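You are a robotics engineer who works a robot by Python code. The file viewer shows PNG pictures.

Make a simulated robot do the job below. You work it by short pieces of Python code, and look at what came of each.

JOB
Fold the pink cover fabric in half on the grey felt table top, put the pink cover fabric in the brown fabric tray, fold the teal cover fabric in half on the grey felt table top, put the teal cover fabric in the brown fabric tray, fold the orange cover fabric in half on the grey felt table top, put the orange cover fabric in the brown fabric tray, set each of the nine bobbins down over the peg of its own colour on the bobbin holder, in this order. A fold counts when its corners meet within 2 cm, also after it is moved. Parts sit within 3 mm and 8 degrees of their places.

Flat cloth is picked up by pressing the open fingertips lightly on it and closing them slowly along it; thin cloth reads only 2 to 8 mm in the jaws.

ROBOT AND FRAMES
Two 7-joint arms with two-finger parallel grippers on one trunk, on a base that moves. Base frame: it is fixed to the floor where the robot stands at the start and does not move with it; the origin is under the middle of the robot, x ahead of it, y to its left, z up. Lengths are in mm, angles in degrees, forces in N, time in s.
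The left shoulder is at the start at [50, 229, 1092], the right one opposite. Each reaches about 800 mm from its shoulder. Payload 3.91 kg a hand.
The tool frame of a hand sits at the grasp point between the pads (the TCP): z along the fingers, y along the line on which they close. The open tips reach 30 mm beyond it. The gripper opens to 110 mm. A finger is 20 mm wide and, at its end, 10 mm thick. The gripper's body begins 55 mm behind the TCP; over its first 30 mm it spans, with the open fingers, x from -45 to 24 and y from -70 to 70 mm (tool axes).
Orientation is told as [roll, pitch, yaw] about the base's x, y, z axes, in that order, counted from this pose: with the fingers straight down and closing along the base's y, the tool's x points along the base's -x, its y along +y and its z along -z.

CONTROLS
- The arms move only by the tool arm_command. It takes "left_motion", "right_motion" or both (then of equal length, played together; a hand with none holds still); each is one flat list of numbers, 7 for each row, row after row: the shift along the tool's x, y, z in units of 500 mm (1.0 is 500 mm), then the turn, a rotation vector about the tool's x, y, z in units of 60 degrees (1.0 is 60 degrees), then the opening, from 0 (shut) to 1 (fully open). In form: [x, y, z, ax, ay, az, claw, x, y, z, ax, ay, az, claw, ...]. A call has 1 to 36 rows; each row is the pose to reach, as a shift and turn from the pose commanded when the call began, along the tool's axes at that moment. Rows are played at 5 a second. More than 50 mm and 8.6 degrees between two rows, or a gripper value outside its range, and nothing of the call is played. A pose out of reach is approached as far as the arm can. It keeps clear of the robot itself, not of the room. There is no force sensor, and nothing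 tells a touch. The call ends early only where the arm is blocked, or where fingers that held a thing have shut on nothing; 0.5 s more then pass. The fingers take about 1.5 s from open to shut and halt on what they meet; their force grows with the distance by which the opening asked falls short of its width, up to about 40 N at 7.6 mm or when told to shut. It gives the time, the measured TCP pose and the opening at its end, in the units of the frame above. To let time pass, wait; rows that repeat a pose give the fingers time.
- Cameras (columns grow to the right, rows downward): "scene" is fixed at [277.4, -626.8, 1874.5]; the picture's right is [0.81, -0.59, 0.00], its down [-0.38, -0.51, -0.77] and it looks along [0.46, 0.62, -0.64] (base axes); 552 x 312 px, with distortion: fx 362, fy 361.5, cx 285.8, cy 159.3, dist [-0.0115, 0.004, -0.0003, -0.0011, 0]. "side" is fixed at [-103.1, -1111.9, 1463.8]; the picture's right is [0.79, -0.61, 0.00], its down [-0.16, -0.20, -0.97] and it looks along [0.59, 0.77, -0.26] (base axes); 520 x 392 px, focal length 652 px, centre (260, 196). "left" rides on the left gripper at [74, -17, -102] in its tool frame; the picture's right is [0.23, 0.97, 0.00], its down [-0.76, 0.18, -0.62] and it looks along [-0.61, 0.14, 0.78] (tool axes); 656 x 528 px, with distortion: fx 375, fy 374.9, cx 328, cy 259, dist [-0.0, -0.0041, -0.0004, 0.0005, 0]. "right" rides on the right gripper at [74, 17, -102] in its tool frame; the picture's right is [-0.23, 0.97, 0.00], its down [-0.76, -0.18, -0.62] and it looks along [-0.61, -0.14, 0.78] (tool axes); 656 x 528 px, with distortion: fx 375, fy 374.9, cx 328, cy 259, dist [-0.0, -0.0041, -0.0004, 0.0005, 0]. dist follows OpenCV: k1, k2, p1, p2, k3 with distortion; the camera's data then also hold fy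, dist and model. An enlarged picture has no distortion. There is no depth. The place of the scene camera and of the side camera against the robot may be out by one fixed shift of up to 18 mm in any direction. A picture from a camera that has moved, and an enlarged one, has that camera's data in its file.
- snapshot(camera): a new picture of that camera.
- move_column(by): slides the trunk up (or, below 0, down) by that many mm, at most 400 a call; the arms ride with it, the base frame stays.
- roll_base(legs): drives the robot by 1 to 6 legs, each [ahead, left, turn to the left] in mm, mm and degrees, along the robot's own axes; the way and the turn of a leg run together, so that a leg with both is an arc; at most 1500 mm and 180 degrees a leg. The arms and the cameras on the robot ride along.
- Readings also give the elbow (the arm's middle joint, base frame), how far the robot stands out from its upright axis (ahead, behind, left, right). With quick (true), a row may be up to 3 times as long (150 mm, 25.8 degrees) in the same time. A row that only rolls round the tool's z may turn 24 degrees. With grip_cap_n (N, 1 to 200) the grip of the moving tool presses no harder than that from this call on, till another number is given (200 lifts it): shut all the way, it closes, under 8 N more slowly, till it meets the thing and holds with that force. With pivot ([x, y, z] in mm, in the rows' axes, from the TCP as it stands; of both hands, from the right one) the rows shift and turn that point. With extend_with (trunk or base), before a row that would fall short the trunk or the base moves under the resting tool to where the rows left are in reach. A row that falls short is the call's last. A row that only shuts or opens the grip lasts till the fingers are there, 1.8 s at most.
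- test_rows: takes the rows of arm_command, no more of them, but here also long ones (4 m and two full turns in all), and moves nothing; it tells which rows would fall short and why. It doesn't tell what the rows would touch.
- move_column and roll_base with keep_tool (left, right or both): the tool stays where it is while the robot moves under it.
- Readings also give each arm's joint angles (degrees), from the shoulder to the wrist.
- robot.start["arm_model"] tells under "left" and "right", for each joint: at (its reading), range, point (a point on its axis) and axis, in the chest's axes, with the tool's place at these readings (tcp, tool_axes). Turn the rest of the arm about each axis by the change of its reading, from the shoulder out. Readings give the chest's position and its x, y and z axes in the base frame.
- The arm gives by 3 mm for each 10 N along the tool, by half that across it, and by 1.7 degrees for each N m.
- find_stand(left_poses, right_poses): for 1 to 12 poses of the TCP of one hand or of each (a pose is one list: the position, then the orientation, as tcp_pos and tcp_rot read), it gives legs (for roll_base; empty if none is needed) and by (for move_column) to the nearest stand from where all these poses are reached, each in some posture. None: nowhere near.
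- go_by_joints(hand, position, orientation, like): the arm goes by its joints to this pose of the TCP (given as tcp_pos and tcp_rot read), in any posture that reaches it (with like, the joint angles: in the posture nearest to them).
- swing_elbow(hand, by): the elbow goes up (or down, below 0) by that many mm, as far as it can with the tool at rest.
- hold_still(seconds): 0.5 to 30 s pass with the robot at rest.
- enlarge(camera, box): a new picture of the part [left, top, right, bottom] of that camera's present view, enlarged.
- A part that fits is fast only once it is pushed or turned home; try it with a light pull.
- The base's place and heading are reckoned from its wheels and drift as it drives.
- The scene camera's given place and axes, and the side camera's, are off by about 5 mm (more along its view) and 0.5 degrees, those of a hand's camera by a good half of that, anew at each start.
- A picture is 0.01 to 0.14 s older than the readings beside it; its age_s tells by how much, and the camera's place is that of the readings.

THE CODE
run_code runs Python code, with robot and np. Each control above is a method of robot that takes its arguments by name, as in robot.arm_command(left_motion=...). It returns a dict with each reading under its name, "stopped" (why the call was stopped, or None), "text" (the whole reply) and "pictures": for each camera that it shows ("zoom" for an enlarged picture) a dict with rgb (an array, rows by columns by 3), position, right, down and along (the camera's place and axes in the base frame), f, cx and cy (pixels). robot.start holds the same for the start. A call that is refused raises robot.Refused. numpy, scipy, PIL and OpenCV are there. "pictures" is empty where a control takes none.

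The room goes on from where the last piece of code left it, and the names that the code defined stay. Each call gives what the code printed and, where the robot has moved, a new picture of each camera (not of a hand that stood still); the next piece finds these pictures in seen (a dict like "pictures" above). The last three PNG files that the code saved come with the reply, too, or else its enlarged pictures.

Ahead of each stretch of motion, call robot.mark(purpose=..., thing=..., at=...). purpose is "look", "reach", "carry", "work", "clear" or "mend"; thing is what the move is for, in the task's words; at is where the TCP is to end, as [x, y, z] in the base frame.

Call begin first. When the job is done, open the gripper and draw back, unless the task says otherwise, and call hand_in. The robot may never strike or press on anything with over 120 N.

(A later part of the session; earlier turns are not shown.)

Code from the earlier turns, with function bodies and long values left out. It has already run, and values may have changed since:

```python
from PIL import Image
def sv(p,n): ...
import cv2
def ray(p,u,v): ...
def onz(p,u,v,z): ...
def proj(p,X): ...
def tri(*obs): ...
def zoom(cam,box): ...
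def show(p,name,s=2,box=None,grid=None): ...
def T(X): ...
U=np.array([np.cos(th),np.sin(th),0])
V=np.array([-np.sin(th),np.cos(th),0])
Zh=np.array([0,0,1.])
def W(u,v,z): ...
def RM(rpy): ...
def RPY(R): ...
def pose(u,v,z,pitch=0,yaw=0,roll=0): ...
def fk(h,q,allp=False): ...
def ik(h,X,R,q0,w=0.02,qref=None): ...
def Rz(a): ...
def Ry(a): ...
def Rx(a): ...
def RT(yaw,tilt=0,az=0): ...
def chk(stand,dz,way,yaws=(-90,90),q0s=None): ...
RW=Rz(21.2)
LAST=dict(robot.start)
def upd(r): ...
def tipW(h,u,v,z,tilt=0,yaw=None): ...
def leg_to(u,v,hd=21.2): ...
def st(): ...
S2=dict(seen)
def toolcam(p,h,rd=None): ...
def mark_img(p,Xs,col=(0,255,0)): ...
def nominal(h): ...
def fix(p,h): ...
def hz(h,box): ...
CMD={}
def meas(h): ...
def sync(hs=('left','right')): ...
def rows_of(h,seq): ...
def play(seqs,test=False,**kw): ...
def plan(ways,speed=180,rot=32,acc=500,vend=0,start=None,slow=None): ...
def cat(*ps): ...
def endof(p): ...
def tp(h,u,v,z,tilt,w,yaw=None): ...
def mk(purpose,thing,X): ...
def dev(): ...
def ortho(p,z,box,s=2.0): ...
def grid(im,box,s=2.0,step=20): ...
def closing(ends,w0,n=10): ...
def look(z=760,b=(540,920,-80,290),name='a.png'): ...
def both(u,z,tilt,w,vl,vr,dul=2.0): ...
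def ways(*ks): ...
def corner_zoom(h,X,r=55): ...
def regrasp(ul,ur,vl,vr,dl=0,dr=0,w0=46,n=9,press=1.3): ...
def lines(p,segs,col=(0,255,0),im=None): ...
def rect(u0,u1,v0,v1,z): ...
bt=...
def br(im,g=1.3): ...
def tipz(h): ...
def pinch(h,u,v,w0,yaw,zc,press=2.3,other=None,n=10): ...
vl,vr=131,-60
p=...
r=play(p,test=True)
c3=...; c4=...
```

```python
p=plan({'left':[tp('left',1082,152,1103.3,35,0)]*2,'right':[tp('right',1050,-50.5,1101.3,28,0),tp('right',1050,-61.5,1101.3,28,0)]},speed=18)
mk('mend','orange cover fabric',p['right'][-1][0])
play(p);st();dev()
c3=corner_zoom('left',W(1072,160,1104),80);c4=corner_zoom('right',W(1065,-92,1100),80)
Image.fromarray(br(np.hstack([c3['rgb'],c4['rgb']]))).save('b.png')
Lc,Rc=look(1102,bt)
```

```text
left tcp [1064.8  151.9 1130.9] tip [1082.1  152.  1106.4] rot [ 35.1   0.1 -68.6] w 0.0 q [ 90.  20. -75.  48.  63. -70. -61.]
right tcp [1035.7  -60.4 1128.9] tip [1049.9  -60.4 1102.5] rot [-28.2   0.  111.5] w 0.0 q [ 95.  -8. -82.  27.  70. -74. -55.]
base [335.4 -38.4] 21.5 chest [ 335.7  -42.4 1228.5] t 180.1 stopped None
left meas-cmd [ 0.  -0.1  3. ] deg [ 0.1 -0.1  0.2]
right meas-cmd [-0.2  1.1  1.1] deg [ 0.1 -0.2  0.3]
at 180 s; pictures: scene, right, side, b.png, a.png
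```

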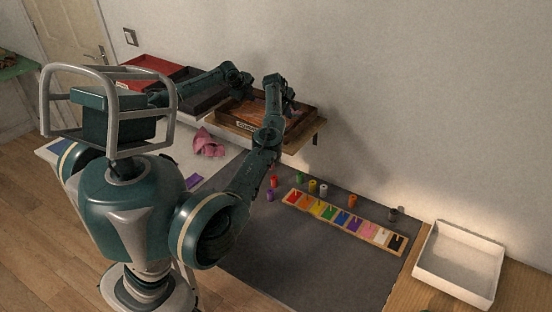

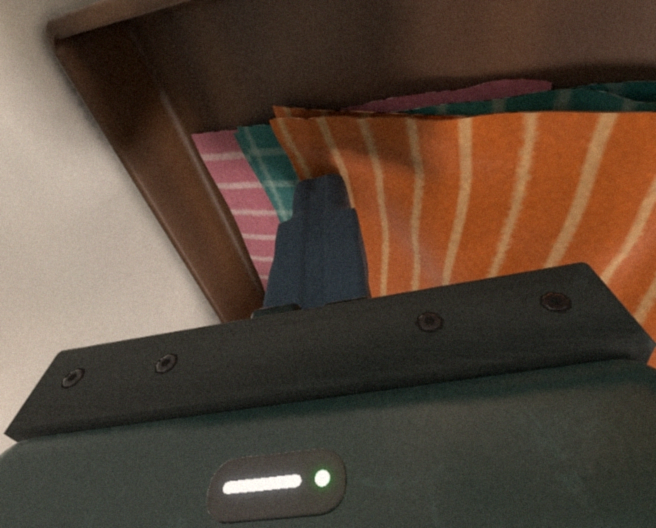

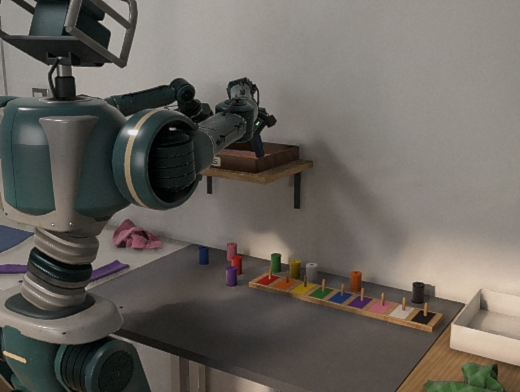

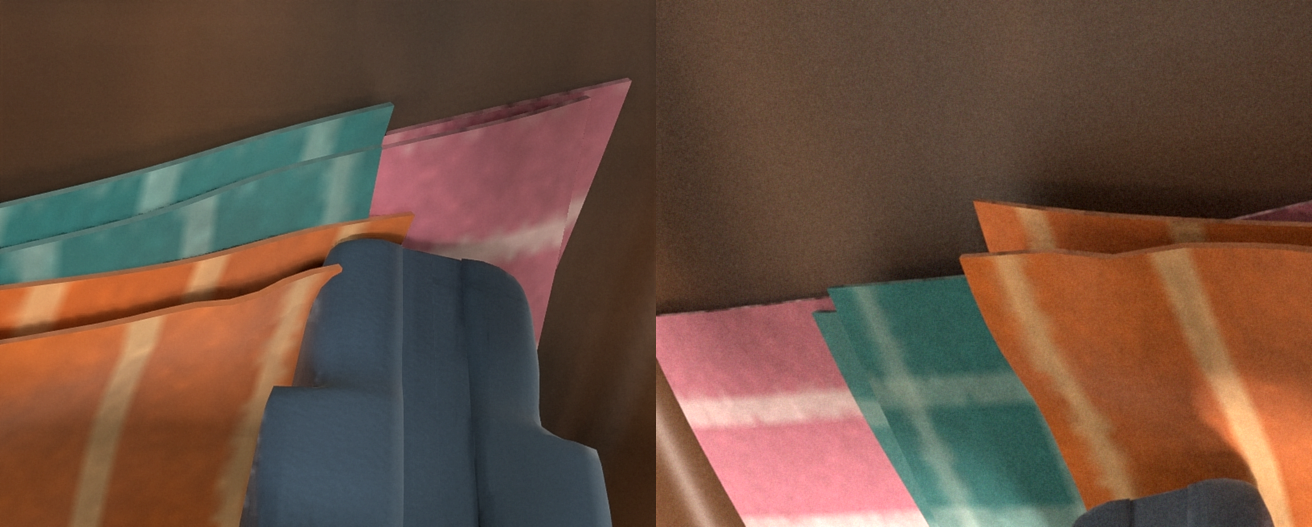

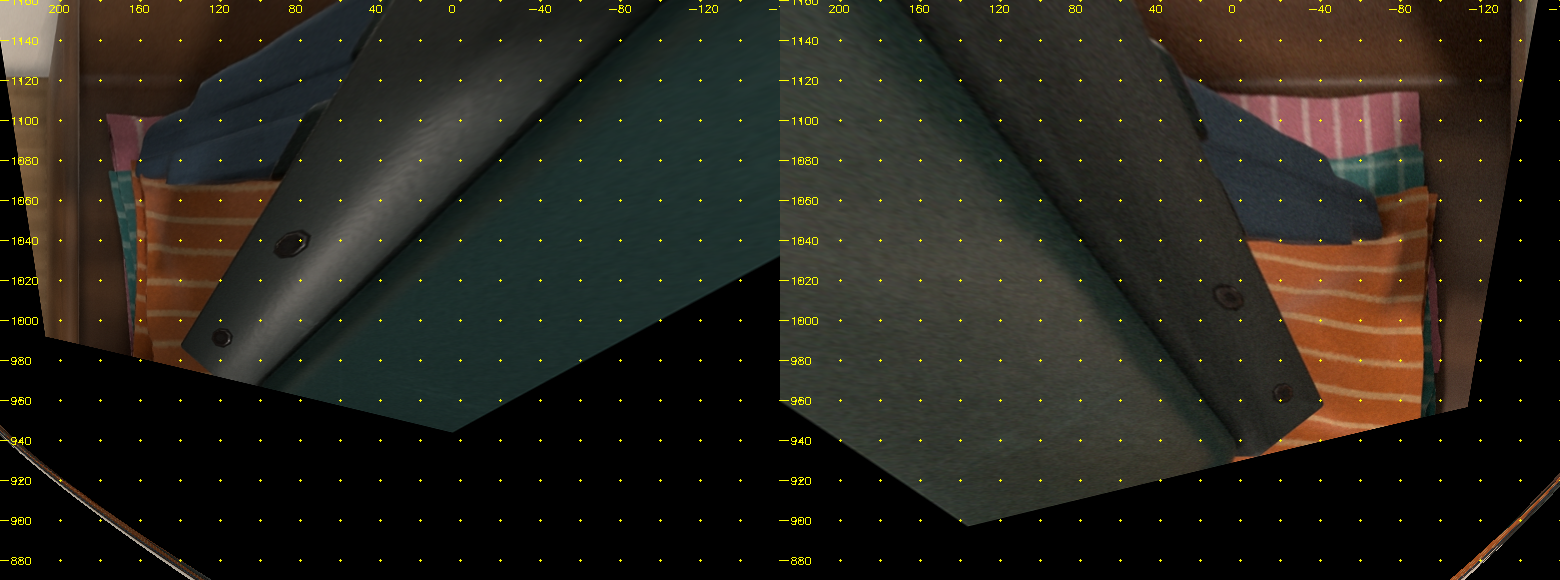

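```python
p=plan({'left':[tp('left',1083,152,1109,35,0),tp('left',1089,152,1124,34,0),tp('left',1010,140,1180,28,20)],'right':[tp('right',1050,-61,1105,28,0),tp('right',1049,-61,1122,28,0),tp('right',1000,-65,1178,28,20)]},speed=120,slow=[25,50,130])
mk('clear','orange cover fabric',p['left'][-1][0])
play(p);st()
c3=corner_zoom('left',W(1083,163,1102),60);c4=corner_zoom('right',W(1082,-92,1099),60)
Image.fromarray(br(np.hstack([c3['rgb'],c4['rgb']]))).save('b.png')
Lc,Rc=look(1102,bt)
```

```text
left tcp [ 996.   140.5 1206.5] tip [1010.1  140.6 1180. ] rot [ 28.    0.1 -68.7] w 19.7 q [ 97.  25. -74.  63.  70. -88. -54.]
right tcp [ 986.1  -64.7 1204.4] tip [1000.3  -64.7 1178. ] rot [-28.2   0.1 111.2] w 19.4 q [102.   3. -82.  50.  73. -85. -43.]
base [335.4 -38.4] 21.5 chest [ 336.3  -42.1 1229.7] t 182.3 stopped None
at 182 s; pictures: scene, right, left, side, b.png, a.png
```

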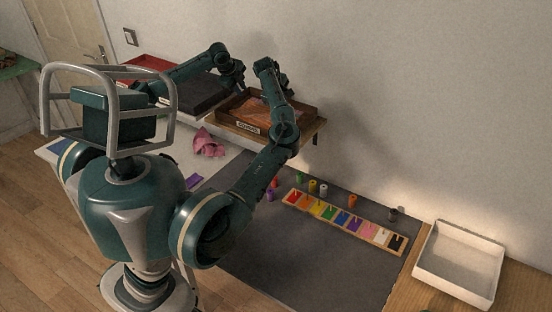

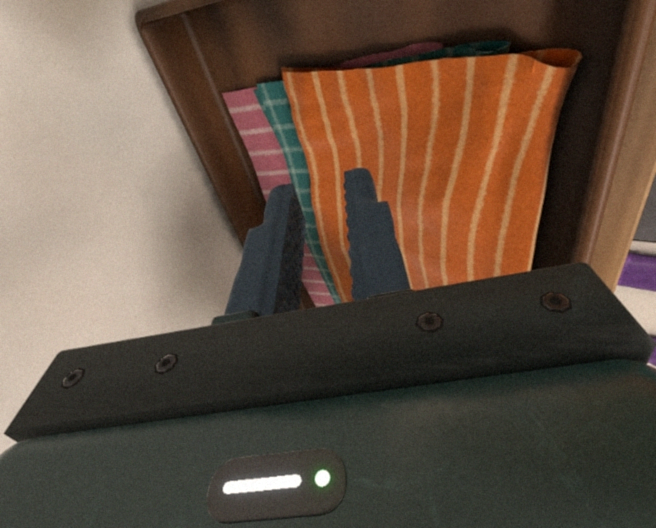

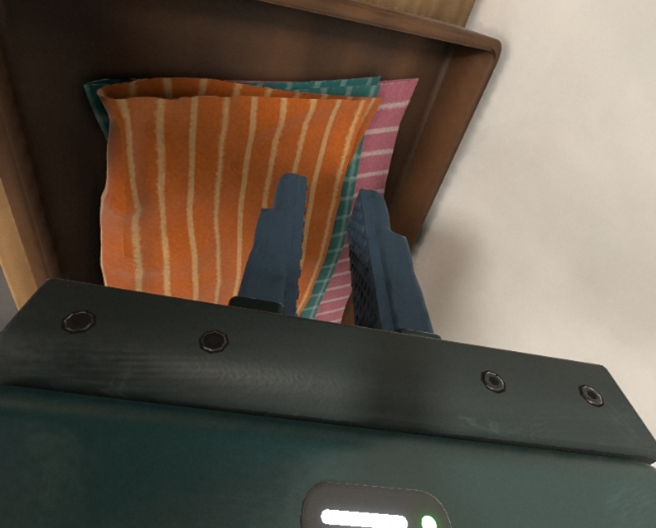

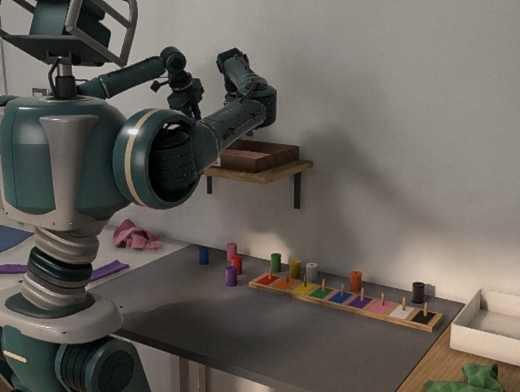

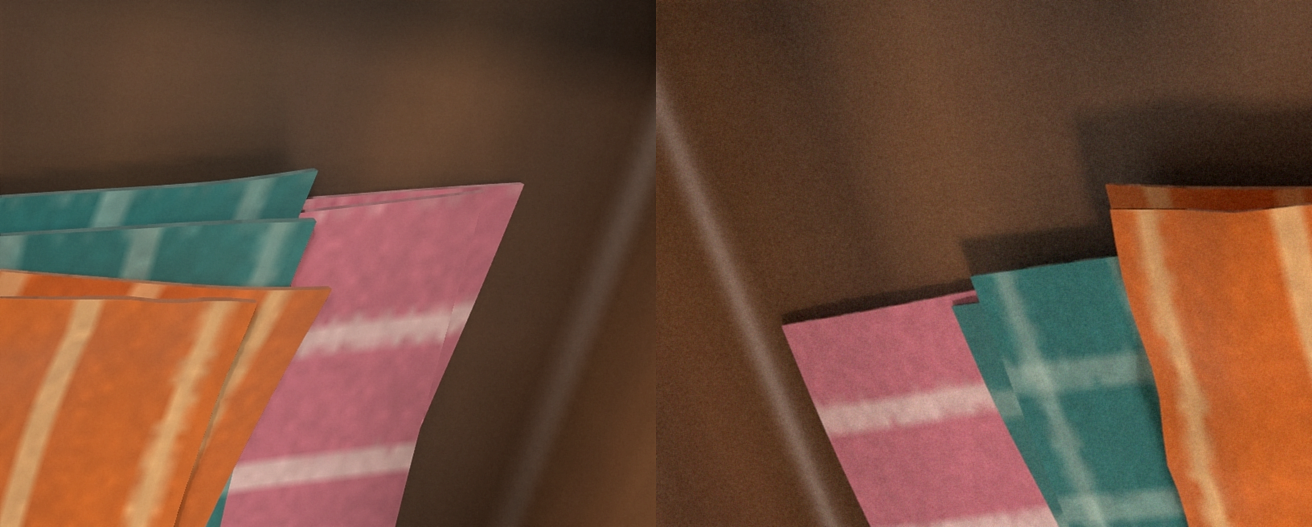

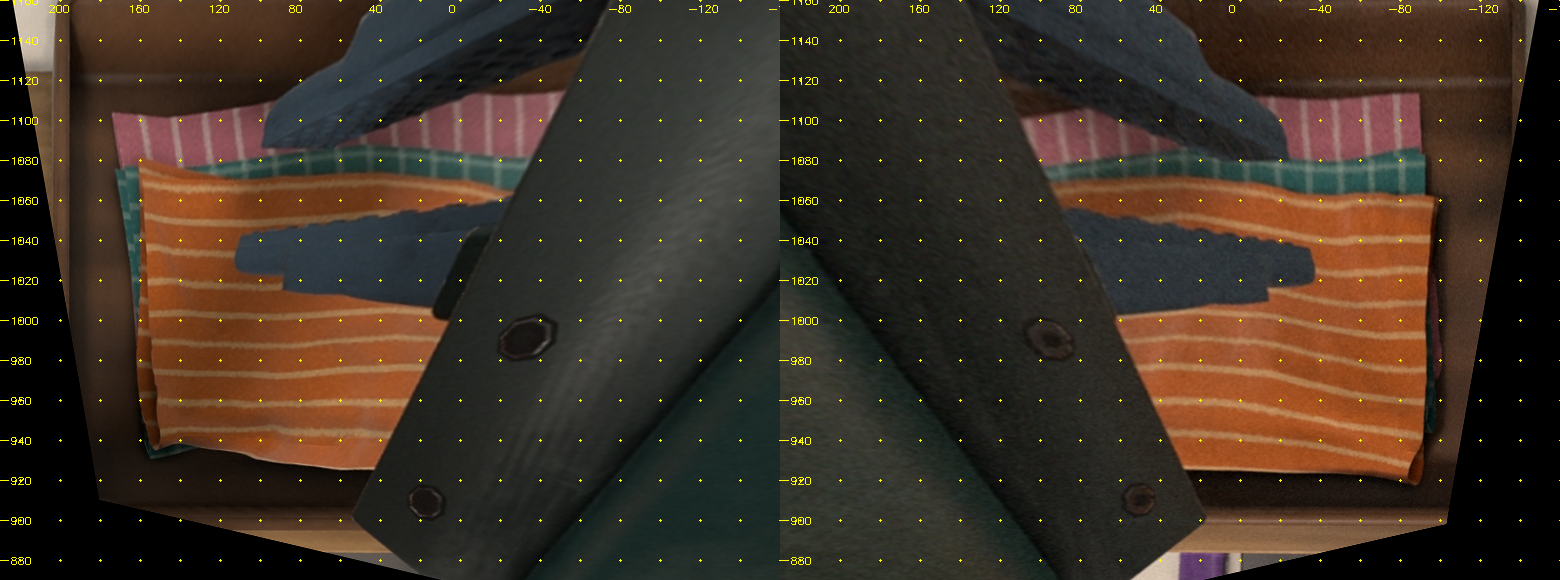

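```python
BOB={'blue':(1009,118),'pink':(1085,68),'red':(988,-16),'purple':(910,-50),'green':(1073,-97),'yellow':(1055,-172),'white':(1055,-226),'orange':(1066,-357),'black':(1083,-528)}
ORDER=['red','orange','yellow','green','blue','purple','pink','white','black']
PEG={c:(979,-133-55.9*i) for i,c in enumerate(ORDER)}
def RB(az,tilt=35): return RT(180,tilt,az)
def ikT(h,u,v,z,az,q,stand=(368,-345,1050),tilt=35):
    return ik(h,np.array([u-stand[0],v-stand[1],z-stand[2]]),RB(az,tilt),q)
for h,q in (('left',LAST['left_joint angles']),('right',LAST['right_joint angles'])):
    q=np.array(q);s=1 if h=='left' else -1
    for yaw in (90,120,150,180):
        q,e=ik(h,np.array([440,s*170,-150.]),RT(-s*yaw,35),q);print(h,yaw,q.round(0),round(e,1))
    for c in (['white','yellow','green','purple','red','blue','pink'] if h=='left' else ['black','orange']):
        sv_=-345+s*229
        for nm,(u,v),z in (('pick',BOB[c],800),('place',PEG[c],812)):
            az=np.clip(np.degrees(np.arctan2(v-sv_,u-418)),-24,24)
            q2,e=ikT(h,u,v,z,az,q);P_=fk(h,q2,True)[2]
            print('  ',c,nm,'az %.0f'%az,q2.round(0),'err %.1f'%e,'d %.0f'%np.linalg.norm(P_[5]-P_[1]),'elbow',(P_[3]+[368,-345,1050]).round(0))
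Zs=zoom('side',[335,262,445,335]);show(Zs,'a.png',2)
```

```text
left 90 [ 79.  51. -77. 131.  54. -90. -13.] 0.0
left 120 [ 83.  52. -82. 131.  55. -88. -42.] 0.0
left 150 [ 87.  52. -86. 131.  56. -86. -70.] 0.0
left 180 [ 91.  52. -90. 131.  57. -84. -99.] 0.0
   white pick az -10 [  80.   20.  -91.   61.   62.  -53. -140.] err 0.0 d 546 elbow [ 711.  -27. 1000.]
   white place az -24 [  80.  -20.  -91.   35.   60.  -55. -140.] err 0.1 d 593 elbow [ 697. -243. 1001.]
   yellow pick az -5 [  80.   26.  -91.   64.   62.  -53. -138.] err 0.0 d 539 elbow [ 700.    4. 1002.]
   yellow place az -13 [  82.   29.  -94.   86.   56.  -59. -126.] err 0.0 d 474 elbow [ 695.   18. 1012.]
   green pick az 2 [  80.   30.  -89.   57.   64.  -52. -142.] err 0.0 d 554 elbow [ 693.   21. 1001.]
   green place az -18 [  82.   22.  -94.   81.   57.  -58. -129.] err 0.0 d 489 elbow [ 710.  -19. 1009.]
   purple pick az 8 [  81.   59.  -97.  106.   49.  -61. -112.] err 0.0 d 399 elbow [ 592.  140. 1022.]
   purple place az -24 [  82.    4.  -93.   66.   58.  -58. -133.] err 0.0 d 532 elbow [ 725. -113. 1003.]
   red pick az 10 [  81.   51.  -94.   84.   57.  -55. -124.] err 0.0 d 479 elbow [ 626.  113. 1017.]
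   red place az -2 [  83.   42.  -94.   90.   55.  -59. -123.] err 0.0 d 460 elbow [ 658.   78. 1017.]
   blue pick az 22 [  80.   53.  -91.   65.   64.  -51. -136.] err 0.0 d 535 elbow [ 616.  121. 1013.]
   blue place az -23 [  82.   14.  -93.   75.   58.  -57. -133.] err 0.0 d 508 elbow [ 720.  -61. 1006.]
   pink pick az 15 [  78.   34.  -84.   38.   70.  -50. -155.] err 0.0 d 590 elbow [682.  39. 998.]
   pink place az -24 [  81.   -7.  -92.   54.   59.  -57. -134.] err 0.0 d 561 elbow [ 720. -172. 1002.]
right 90 [ 88.  52. -87. 131.  56. -86. -10.] 0.0
right 120 [ 92.  52. -91. 131.  57. -84. -38.] 0.0
right 150 [ 96.  52. -95. 131.  58. -81. -67.] 0.0
right 180 [ 100.   52. -100.  131.   59.  -79.  -96.] 0.0
   black pick az 4 [  83.   22.  -96.   52.   70.  -49. -144.] err 0.0 d 566 elbow [ 711. -670. 1011.]
   black place az -1 [  89.   44. -103.   90.   58.  -55. -120.] err 0.0 d 460 elbow [ 655. -775. 1041.]
   orange pick az 19 [  82.    3.  -94.   43.   71.  -49. -151.] err 0.0 d 582 elbow [ 725. -569. 1003.]
   orange place az 24 [  83.  -14.  -97.   45.   65.  -54. -135.] err 0.0 d 580 elbow [ 711. -478. 1012.]
at 182 s; pictures: a.png
```

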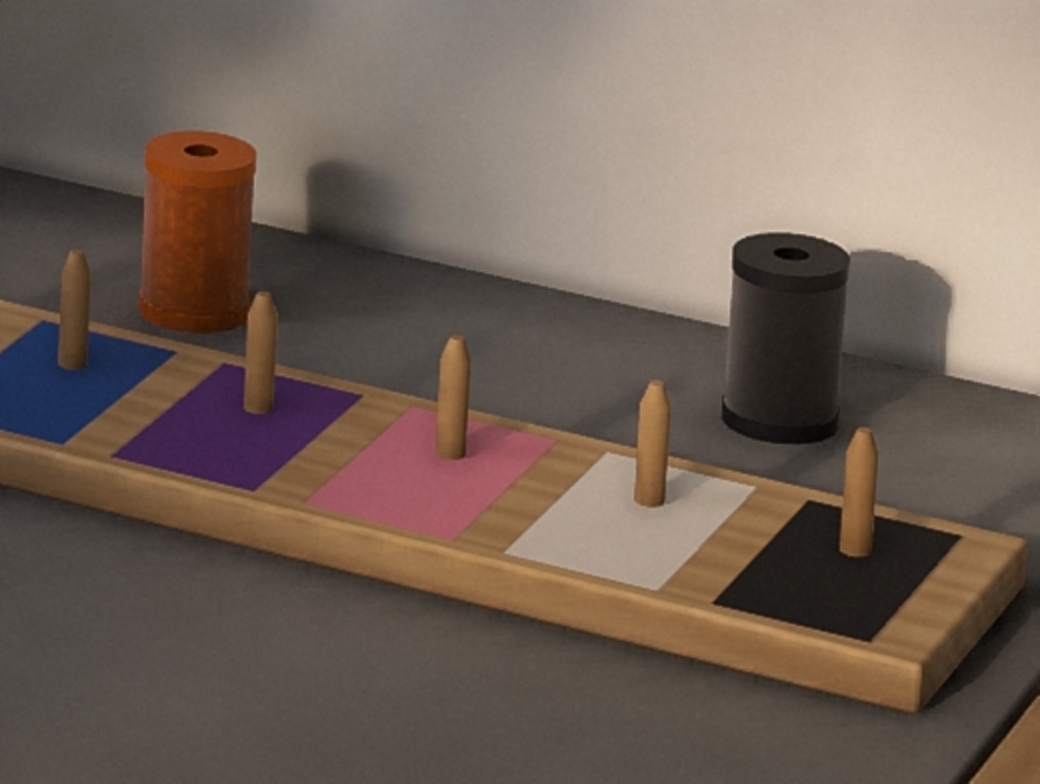

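```python
p=plan({'left':[tp('left',895,138,1188,30,36,-118),tp('left',815,132,1135,33,48,-152),tp('left',790,128,1060,35,54,-180)],
        'right':[tp('right',893,-100,1186,30,36,118),tp('right',815,-165,1135,33,48,152),tp('right',790,-215,1060,35,54,180)]},speed=200,rot=38)
r=play(p,test=True)
if 'every row' in r['text']:
    mk('reach','white bobbin',W(1055,-226,800))
    play(p);st()
    l=leg_to(362,-340,21.2);print(l)
    r=upd(robot.roll_base(legs=[l]));sync();st()
```

```text
every row is in reach
left tcp [ 772.9  128.  1084.3] tip [ 790.   128.  1059.7] rot [   0.    34.8 -158.7] w 53.7 q [ 90.  52. -87. 132.  57. -86. -99.]
right tcp [ 773.3 -213.9 1084.1] tip [ 790.5 -213.8 1059.6] rot [  -0.3   35.1 -158.9] w 52.4 q [ 98.  52. -97. 132.  58. -81. -97.]
base [335.4 -38.4] 21.5 chest [ 336.6  -42.3 1230.7] t 185.6 stopped None
[25.794450038148153, -301.6756638758716, -0.3000000000000007]
left tcp [ 795.9 -176.6 1084.7] tip [ 813.  -176.7 1060.1] rot [   0.1   34.8 -159. ] w 53.7 q [ 90.  52. -87. 132.  57. -86. -99.]
right tcp [ 793.2 -518.8 1084.2] tip [ 810.4 -518.8 1059.7] rot [  -0.4   35.1 -159.5] w 52.4 q [ 98.  52. -97. 132.  58. -81. -97.]
base [ 358.3 -344.3] 20.6 chest [ 358.  -343.4 1230.7] t 189.0 stopped None
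at 189 s; pictures: scene, right, left, side
```

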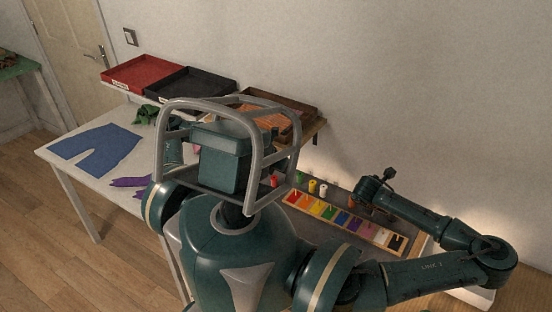

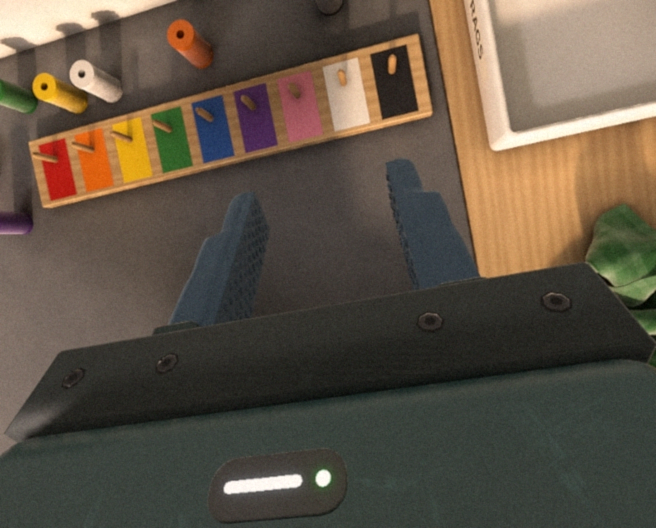

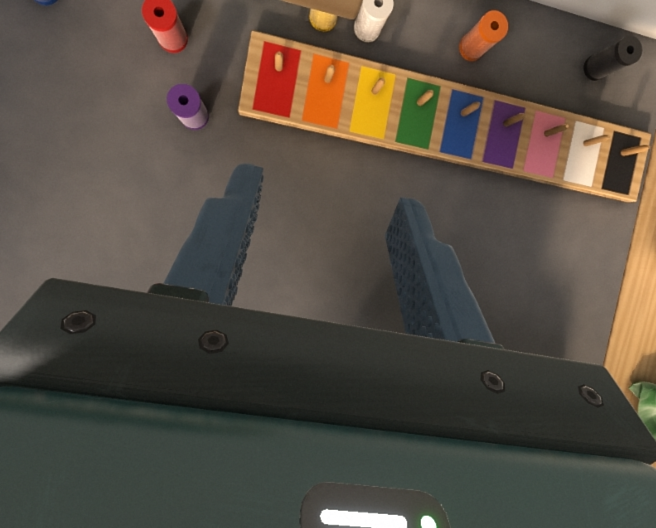

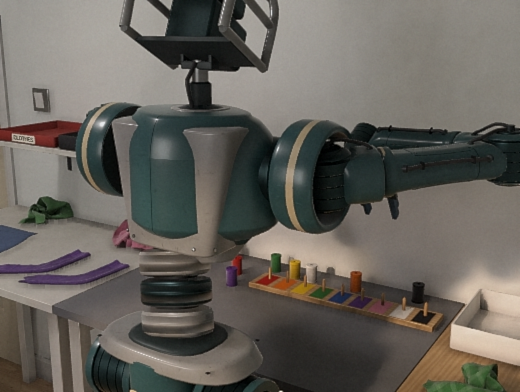

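```python
SH={h:fix(seen[h],h) for h in('left','right')}
sd=seen['side']
ax=W(358,-344,0)
for px in ((263,350),(102,335),(250,385),(215,245),(280,388)):
    o,d=ray(sd,*px);t=((ax-o)[:2]@d[:2])/(d[:2]@d[:2]);X=o+t*d;print(px,T(X)-[358,-344,0])
bq=(100,640,-320,260)
Image.fromarray(br(np.hstack([grid(ortho(S2['scene'],z,bq,1.2),bq,1.2,40) for z in (830,870)]),1.5)).save('a.png')
show(zoom('side',[60,230,300,392]),'b.png',2)
```

```text
(263, 350) [  61.1 -101.1  889.1]
(102, 335) [-120.7  115.2  940.5]
(250, 385) [ 50.5 -79.5 816.5]
(215, 245) [  20.   -27.9 1089.4]
(280, 388) [  73.5 -130.2  814.4]
at 189 s; pictures: a.png, b.png
```

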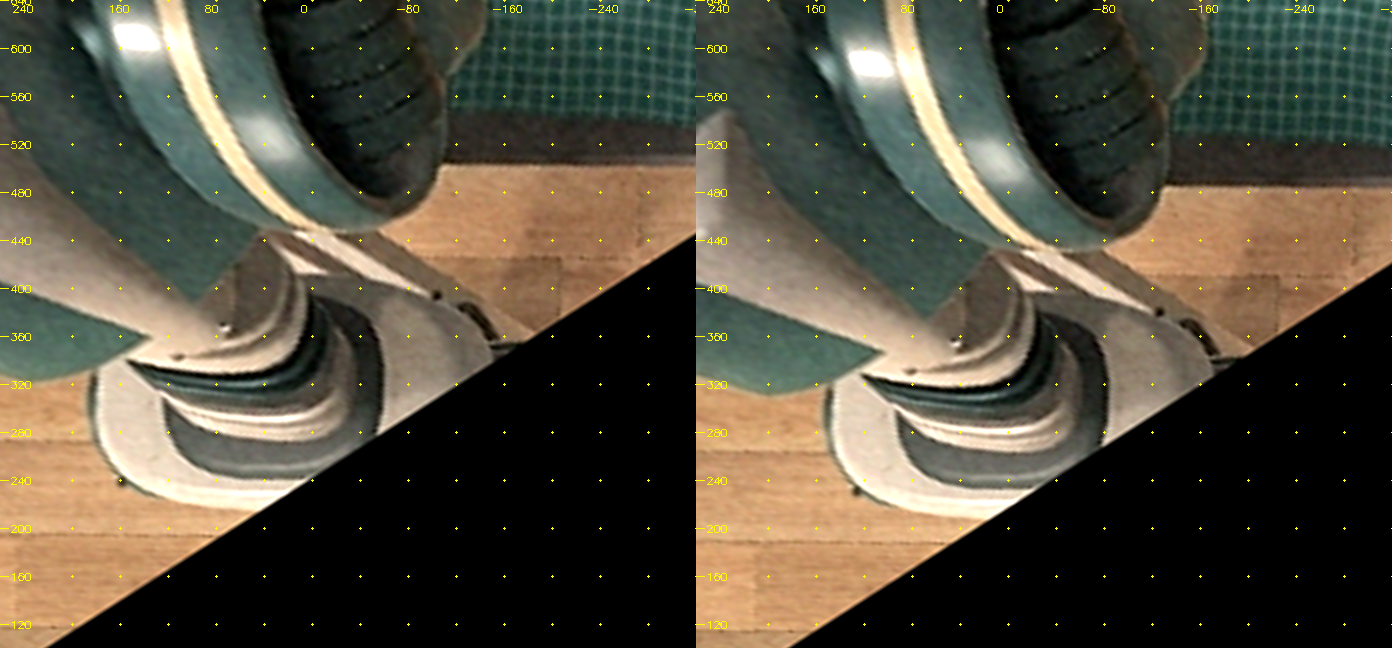

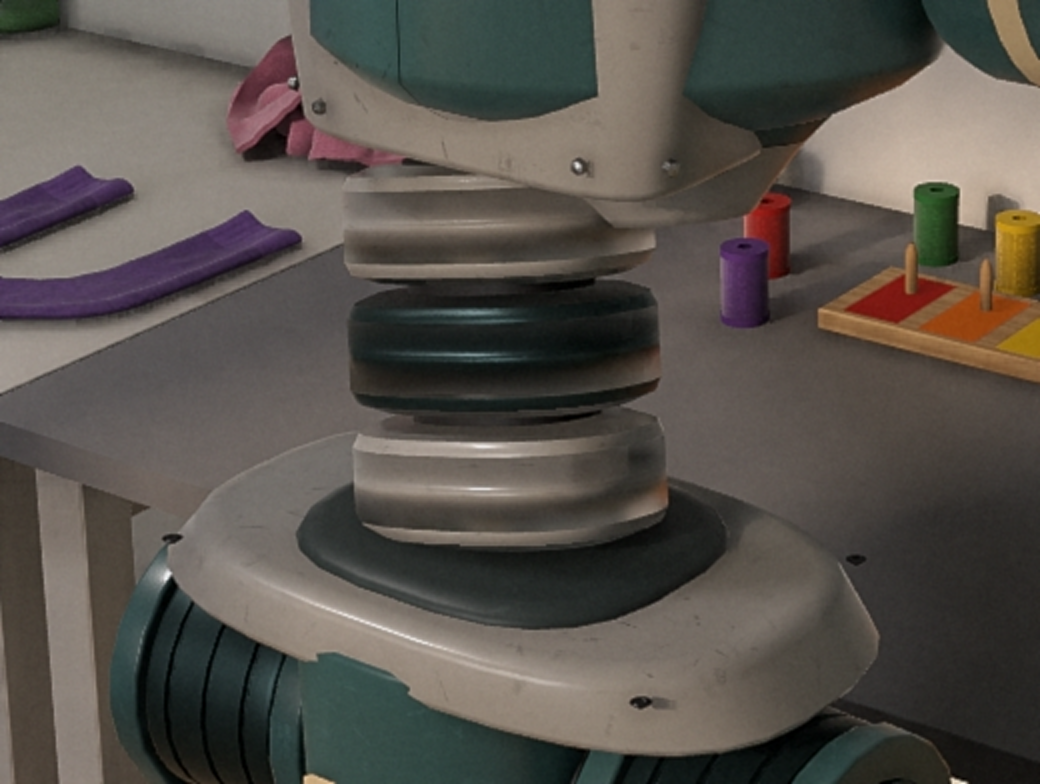

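```python
def tb(u,v,z,az,w,tilt=35): return (W(u,v,z),RW@RB(az,tilt),w)
r=upd(robot.move_column(by=-175));sync();st()
p=plan({'left':[tb(890,-190,872,-5,52),tb(985,-213,850,-10,52)]},speed=170)
r=play(p,test=True)
if 'every row' in r['text']:
    play(p);st();dev();print(T(np.array(LAST['left_elbow'])))

def grad_img(p):
    im=cv2.GaussianBlur(np.log(p['rgb'].astype(np.float32)+12),(0,0),1.5)
    return cv2.Sobel(im,cv2.CV_32F,1,0,ksize=3),cv2.Sobel(im,cv2.CV_32F,0,1,ksize=3)
def projN(p,X):
    X=X-p['position'];zc=X@p['along']
    return np.stack([p['cx']+p['f']*(X@p['right'])/zc,p['cy']+p['f']*(X@p['down'])/zc],-1)
ANG=np.linspace(0,2*np.pi,72,endpoint=False)
def circ(p,u,v,z,r): return projN(p,(u+r*np.cos(ANG))[:,None]*U+(v+r*np.sin(ANG))[:,None]*V+z*Zh)
def edge_score(G,P):
    t=np.roll(P,-1,0)-np.roll(P,1,0);n=np.stack([t[:,1],-t[:,0]],-1);n/=np.linalg.norm(n,axis=1)[:,None]+1e-9
    mx=P[None,:,0].astype(np.float32);my=P[None,:,1].astype(np.float32)
    gx=cv2.remap(G[0],mx,my,cv2.INTER_LINEAR)[0];gy=cv2.remap(G[1],mx,my,cv2.INTER_LINEAR)[0]
    return np.sqrt(np.linalg.norm(gx*n[:,:1]+gy*n[:,1:],axis=1)).mean()
def search(f,u,v,rad):
    for step,R in ((0.6,rad),(0.1,0.7)):
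        g=np.arange(-R,R+1e-6,step);_,u,v=max((f(u+a,v+b),u+a,v+b) for a in g for b in g)
    return u,v
def view(h,X,mm):
    p=fix(robot.snapshot(camera=h)['pictures'][h],h);u,v=proj(p,X);r=max(55,mm*375/np.linalg.norm(X-p['position']))
    u=np.clip(u,r,656-r);v=np.clip(v,r*0.805,528-r*0.805)
    return hz(h,[u-r,v-r*0.805,u+r,v+r*0.805])
def draw(p,Ps):
    im=p['rgb'].astype(float);im=np.clip(255*(im/255)**0.7,0,255).astype(np.uint8).copy()
    for P in Ps:
        for q in P[::2]: cv2.circle(im,(int(round(q[0])),int(round(q[1]))),1,(0,255,0),-1)
    return im
RO,RH=15.8,4.9
def find_bob(h,u,v,z,rad=9):
    p=view(h,W(u,v,z),32);G=grad_img(p)
    u,v=search(lambda a,b:edge_score(G,circ(p,a,b,z,RO))+edge_score(G,circ(p,a,b,z,RH)),u,v,rad)
    rs=np.arange(13.5,18.5,0.05);ro=rs[np.argmax([edge_score(G,circ(p,u,v,z,r)) for r in rs])]
    return (u,v),ro,draw(p,[circ(p,u,v,z,RO),circ(p,u,v,z,RH)]),p
def peg_outline(p,u,v,zb):
    P=np.vstack([circ(p,u,v,zb,4.0),circ(p,u,v,zb+26,4.0),circ(p,u,v,zb+34,1.8)]).astype(np.float32)
    H=cv2.convexHull(P)[:,0];H=np.vstack([H,H[:1]]);s=np.r_[0,np.cumsum(np.linalg.norm(np.diff(H,axis=0),axis=1))]
    t=np.linspace(0,s[-1],90,endpoint=False);return np.stack([np.interp(t,s,H[:,0]),np.interp(t,s,H[:,1])],-1)
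def find_peg(h,u,v,zb,rad=7):
    p=view(h,W(u,v,zb+17),24);G=grad_img(p)
    u,v=search(lambda a,b:edge_score(G,peg_outline(p,a,b,zb)),u,v,rad)
    return (u,v),draw(p,[peg_outline(p,u,v,zb),circ(p,u,v,zb+34,1.8)[::2]]),p
ims=[]
for c in ('white','yellow'):
    uv,ro,im,_=find_bob('left',*BOB[c],809,12);print(c,np.array(uv),ro);ims.append(im)
for c in ('orange','green'):
    uv,im,_=find_peg('left',*PEG[c],773,12);print(c,np.array(uv));ims.append(im)
Image.fromarray(np.vstack([np.hstack(ims[:2]),np.hstack(ims[2:])])).save('a.png')
```

```text
left tcp [ 796.1 -176.4  910.6] tip [ 813.2 -176.5  886. ] rot [   0.    34.9 -159. ] w 53.7 q [ 89.  52. -87. 132.  57. -86. -99.]
right tcp [ 793.3 -518.5  910.1] tip [ 810.6 -518.4  885.6] rot [  -0.4   35.2 -159.4] w 52.4 q [ 97.  52. -96. 132.  58. -81. -97.]
base [ 358.3 -344.5] 20.6 chest [ 357.8 -343.5 1057.8] t 191.6 stopped None
every row is in reach
left tcp [ 984.5 -212.6  848.7] tip [1001.5 -215.8  824.1] rot [   0.4   35.  -168.7] w 53.7 q [  82.   33.  -88.   85.   58.  -62. -130.]
right tcp [ 793.1 -518.3  909.3] tip [ 810.4 -518.3  884.8] rot [  -0.4   35.1 -159.4] w 52.4 q [ 97.  52. -96. 132.  58. -81. -97.]
base [ 358.3 -344.5] 20.6 chest [ 357.8 -343.4 1057.8] t 193.7 stopped None
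left meas-cmd [-0.5  0.4 -1.3] deg [-0.3 -0.1 -0.1]
right meas-cmd [-0.2  0.2 -0.8] deg [-0.   0.1 -0. ]
[ 680.5   34.2 1022. ]
white [1051.4 -219. ] 16.000000000000036
yellow [1050.  -165.7] 16.050000000000036
orange [ 976.2 -182.9]
green [ 976.6 -296.2]
at 194 s; pictures: scene, right, left, side, a.png
```

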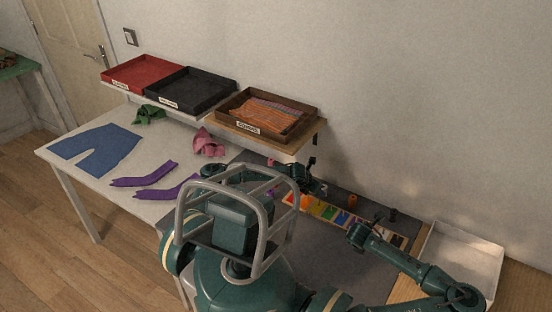

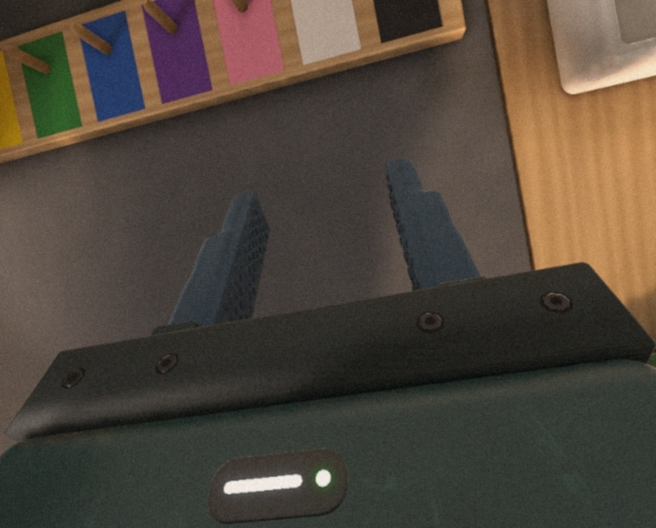

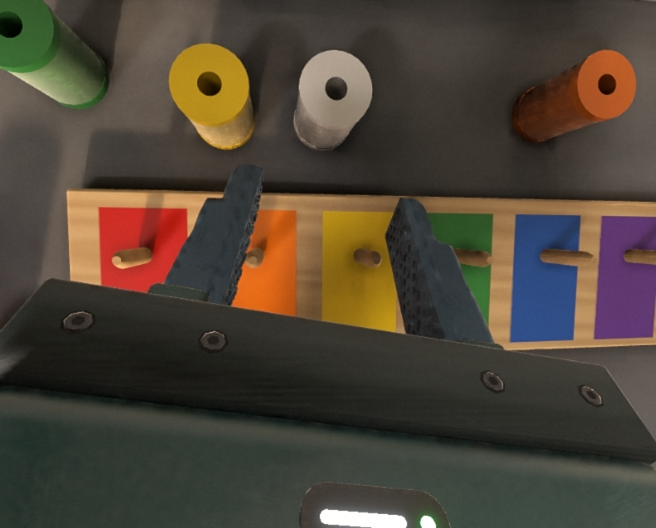

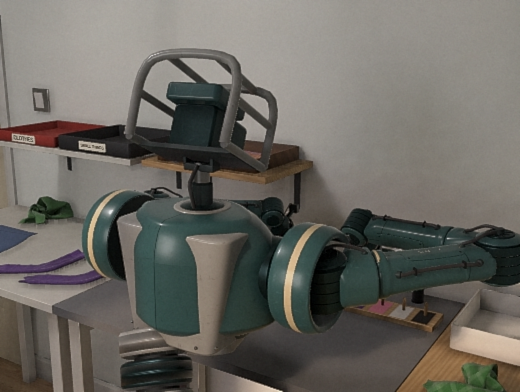

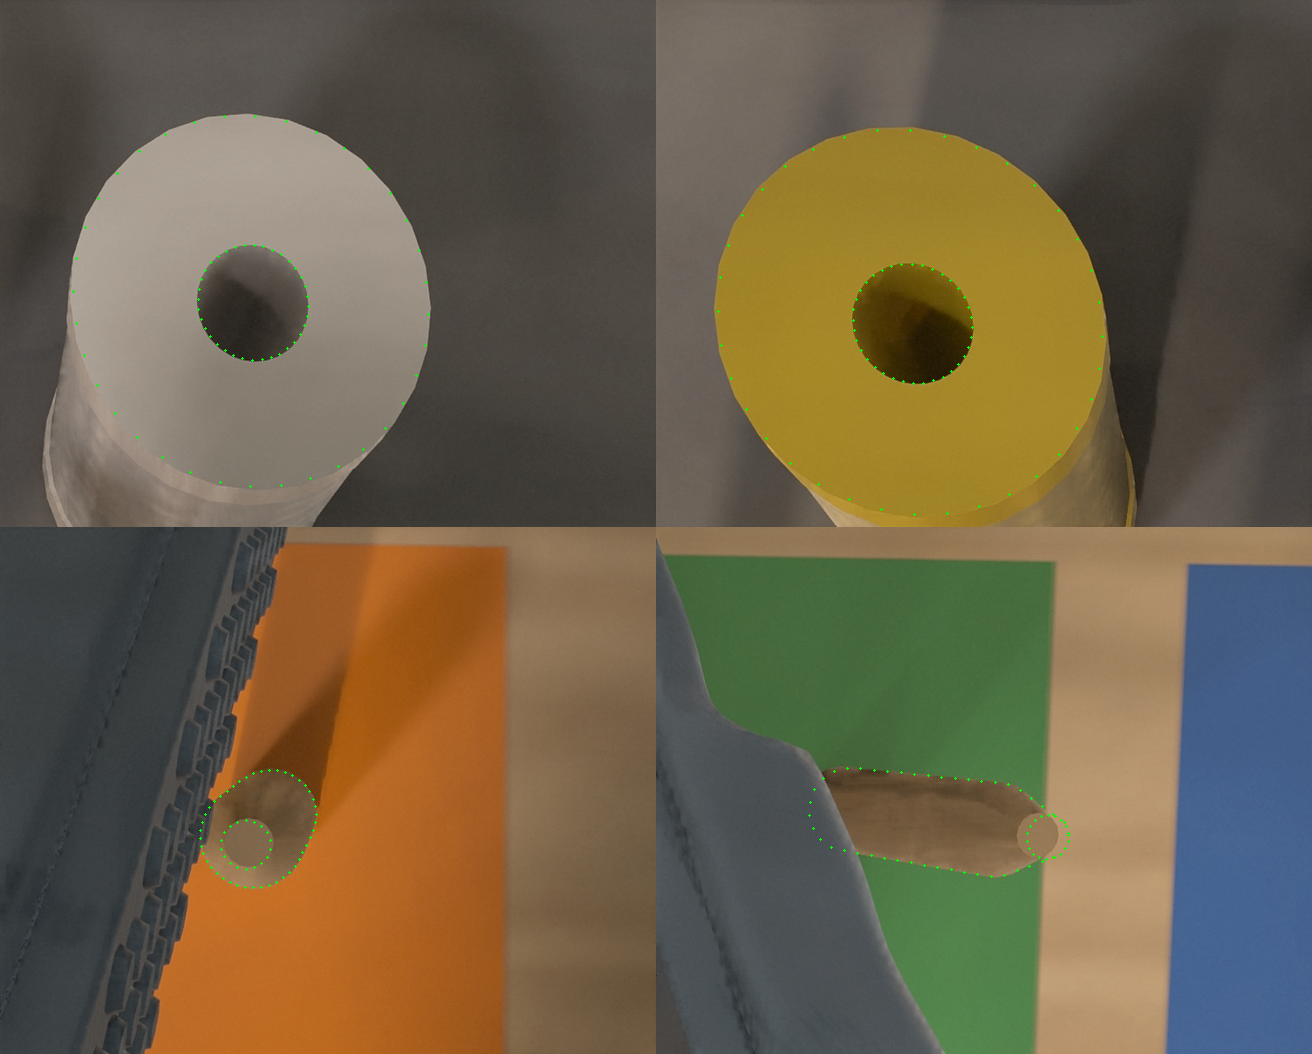

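```python
for c in BOB: BOB[c]=(BOB[c][0]-4,BOB[c][1]+6.5)
BOB['white']=(1051.4,-219.0);BOB['yellow']=(1050.0,-165.7)
uv,ro,im,_=find_bob('left',*BOB['orange'],809,8);print('orange bob',uv,ro);BOB['orange']=uv
uvb,imb,pb=find_peg('left',976.5,-351,773,6);print('blue peg',uvb)
uvr,imr,pr=find_peg('left',976.2,-127,773,6);print('red peg',uvr)
for i,c in enumerate(ORDER): PEG[c]=(976.3,-127-56.0*i)
ZG_=801.;ZH_=853.
def azv(az): return np.array([np.cos(np.radians(az)),np.sin(np.radians(az))])
def pick_seq(h,c,az,w=42,other=None):
    u,v=BOB[c];d=azv(az)
    ws={h:[tb(u-26*d[0],v-26*d[1],ZG_+32,az,w),tb(u,v,ZG_,az,w)]}
    if other: ws.update(other)
    p=plan(ws,speed=110,slow=[110,65])
    for k in p: p[k].append((p[k][-1][0],p[k][-1][1],0. if k==h else p[k][-1][2]))
    return p
def inhand(h,guess=None):
    X,R=meas(h);t=T(X)
    uv,ro,im,p=find_bob(h,t[0],t[1],t[2]+8,5)
    return np.array(uv),ro,im,p
mk('reach','white bobbin',W(*BOB['white'],ZG_))
p=pick_seq('left','white',-10,other={'right':[tb(792,-600,912,0,52),tb(790,-680,915,0,52)]})
r=play(p,grip_cap_n=14);st();dev()
if 27<LAST['left_width']<34:
    u,v=BOB['white'];pu,pv=PEG['white']
    p=plan({'left':[tb(u-2,v-2,830,-10,0),tb(1030,-262,856,-12,0),tb(965,-440,858,-21,0),tb(pu-34,pv+17,ZH_,-24,0)]},speed=190,slow=[80,150,200,150])
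    r=play(p,test=True)
    if 'every row' in r['text']:
        mk('carry','white bobbin',W(pu,pv,813))
        play(p);st();dev()
        b_uv,ro,im1,_=inhand('left');g_uv,im2,_=find_peg('left',pu,pv,773,8)
        print('bob',b_uv,ro,'rel',b_uv-T(meas('left')[0])[:2],'peg',np.array(g_uv))
        Image.fromarray(np.vstack([np.hstack([im1,im2]),np.hstack([imb,imr])])).save('a.png')
```

```text
orange bob (np.float64(1061.5), np.float64(-350.20000000000005)) 15.900000000000034
blue peg (np.float64(976.9), np.float64(-351.2))
red peg (np.float64(976.1), np.float64(-126.60000000000001))
left tcp [1051.2 -219.5  799.9] tip [1068.1 -222.5  775.3] rot [   0.    35.  -168.8] w 30.8 q [  79.   21.  -89.   59.   62.  -52. -142.]
right tcp [ 789.8 -680.   914. ] tip [ 807.  -680.   889.4] rot [  -0.1   34.8 -158.7] w 52.4 q [  97.   84.  -94.  130.   66.  -67. -130.]
base [ 358.3 -344.5] 20.6 chest [ 357.9 -343.6 1058.1] t 197.4 stopped None
left meas-cmd [-0.2 -0.5 -1.1] deg [-0. -0.  0.]
right meas-cmd [-0.2 -0.  -1. ] deg [0.  0.2 0.2]
every row is in reach
left tcp [ 941.6 -502.   852.6] tip [ 957.2 -509.1  828. ] rot [  0.2  34.9 177.1] w 30.2 q [  84.   -9.  -90.   58.   58.  -63. -130.]
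right tcp [ 789.9 -680.   914. ] tip [ 807.  -679.9  889.4] rot [  -0.1   34.8 -158.7] w 52.4 q [ 101.   84.  -98.  130.   67.  -67. -130.]
base [ 358.3 -344.5] 20.6 chest [ 357.9 -343.3 1055.2] t 200.6 stopped None
left meas-cmd [-0.7  0.  -0.4] deg [-0.2  0.1 -0.2]
right meas-cmd [-0.1  0.  -1. ] deg [0.  0.2 0.2]
bob [ 941.8 -501.3] 16.150000000000038 rel [0.2 0.7] peg [ 976.7 -519.1]
at 201 s; pictures: scene, right, left, side, a.png
```

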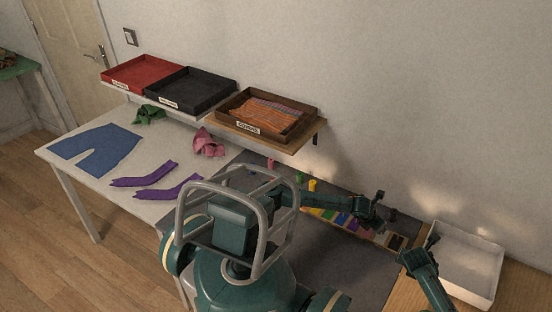

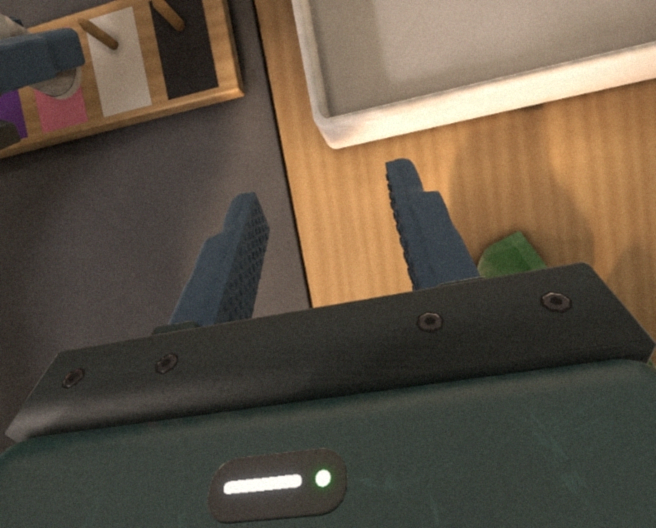

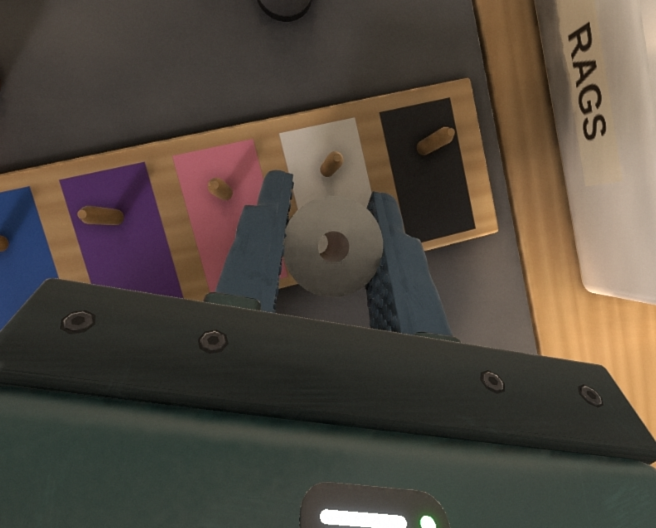

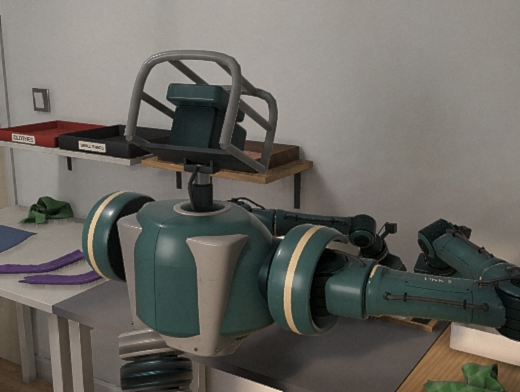

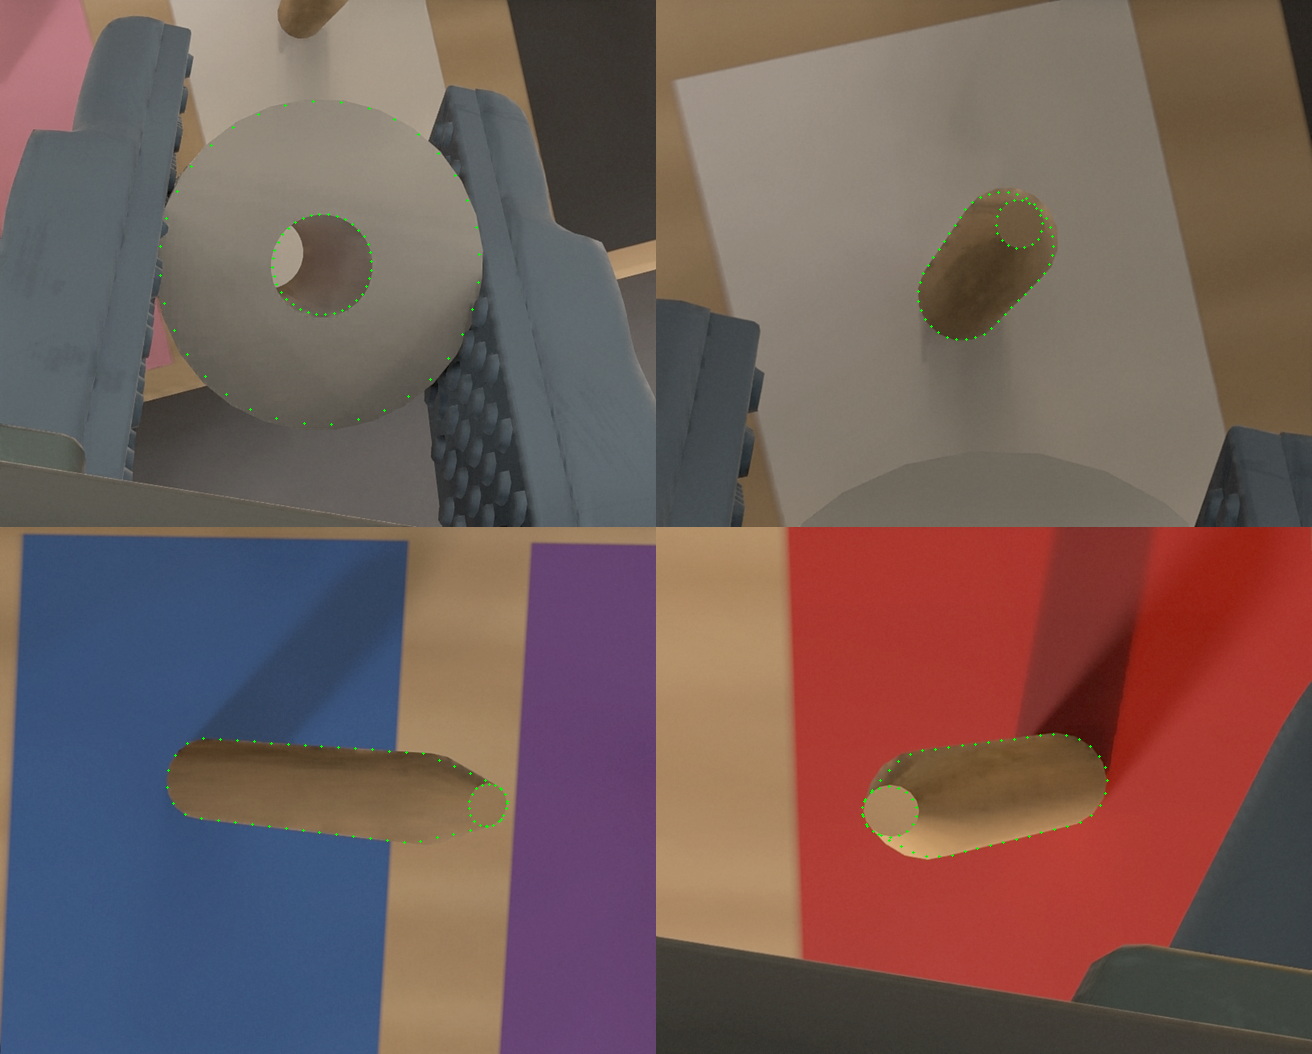

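```python
def place(h,c,b_uv,g_uv,zpick,ro0):
    X,R,_=CMD[h];d=np.array(g_uv)-b_uv;t=T(X);u,v=t[0]+d[0],t[1]+d[1]
    zf=zpick+13.2-(meas(h)[0][2]-X[2])
    p=plan({h:[(W(u,v,t[2]-1),R,0)]},speed=80)
    p=cat(p,{h:[p[h][-1]]},plan({h:[(W(u,v,zf+27),R,0),(W(u,v,zf),R,0)]},speed=55,slow=[32,55],start=endof(p)))
    mk('carry',c+' bobbin',W(u,v,zf))
    r=play(p);dev()
    uv,ro,im,_=inhand(h)
    ok=(not r['stopped']) and abs(ro-ro0)<0.45 and np.linalg.norm(uv-np.array(g_uv))<2.5
    print(c,'at',uv,'peg',np.array(g_uv),'r',round(ro,2),'was',round(ro0,2),'ok',ok,'w',LAST[h+'_width'])
    return ok,im
ok,im=place('left','white',b_uv,g_uv,799.9,ro)
Image.fromarray(im).save('a.png');show(zoom('scene',[330,195,430,265]),'b.png',2)
```

```text
left meas-cmd [-0.7  0.  -0.4] deg [-0.1  0.1 -0.2]
right meas-cmd [-0.2 -0.  -0.9] deg [0.  0.2 0.2]
white at [ 976.5 -519. ] peg [ 976.7 -519.1] r 16.15 was 16.15 ok True w 30.2
at 203 s; pictures: scene, left, side, a.png, b.png
```

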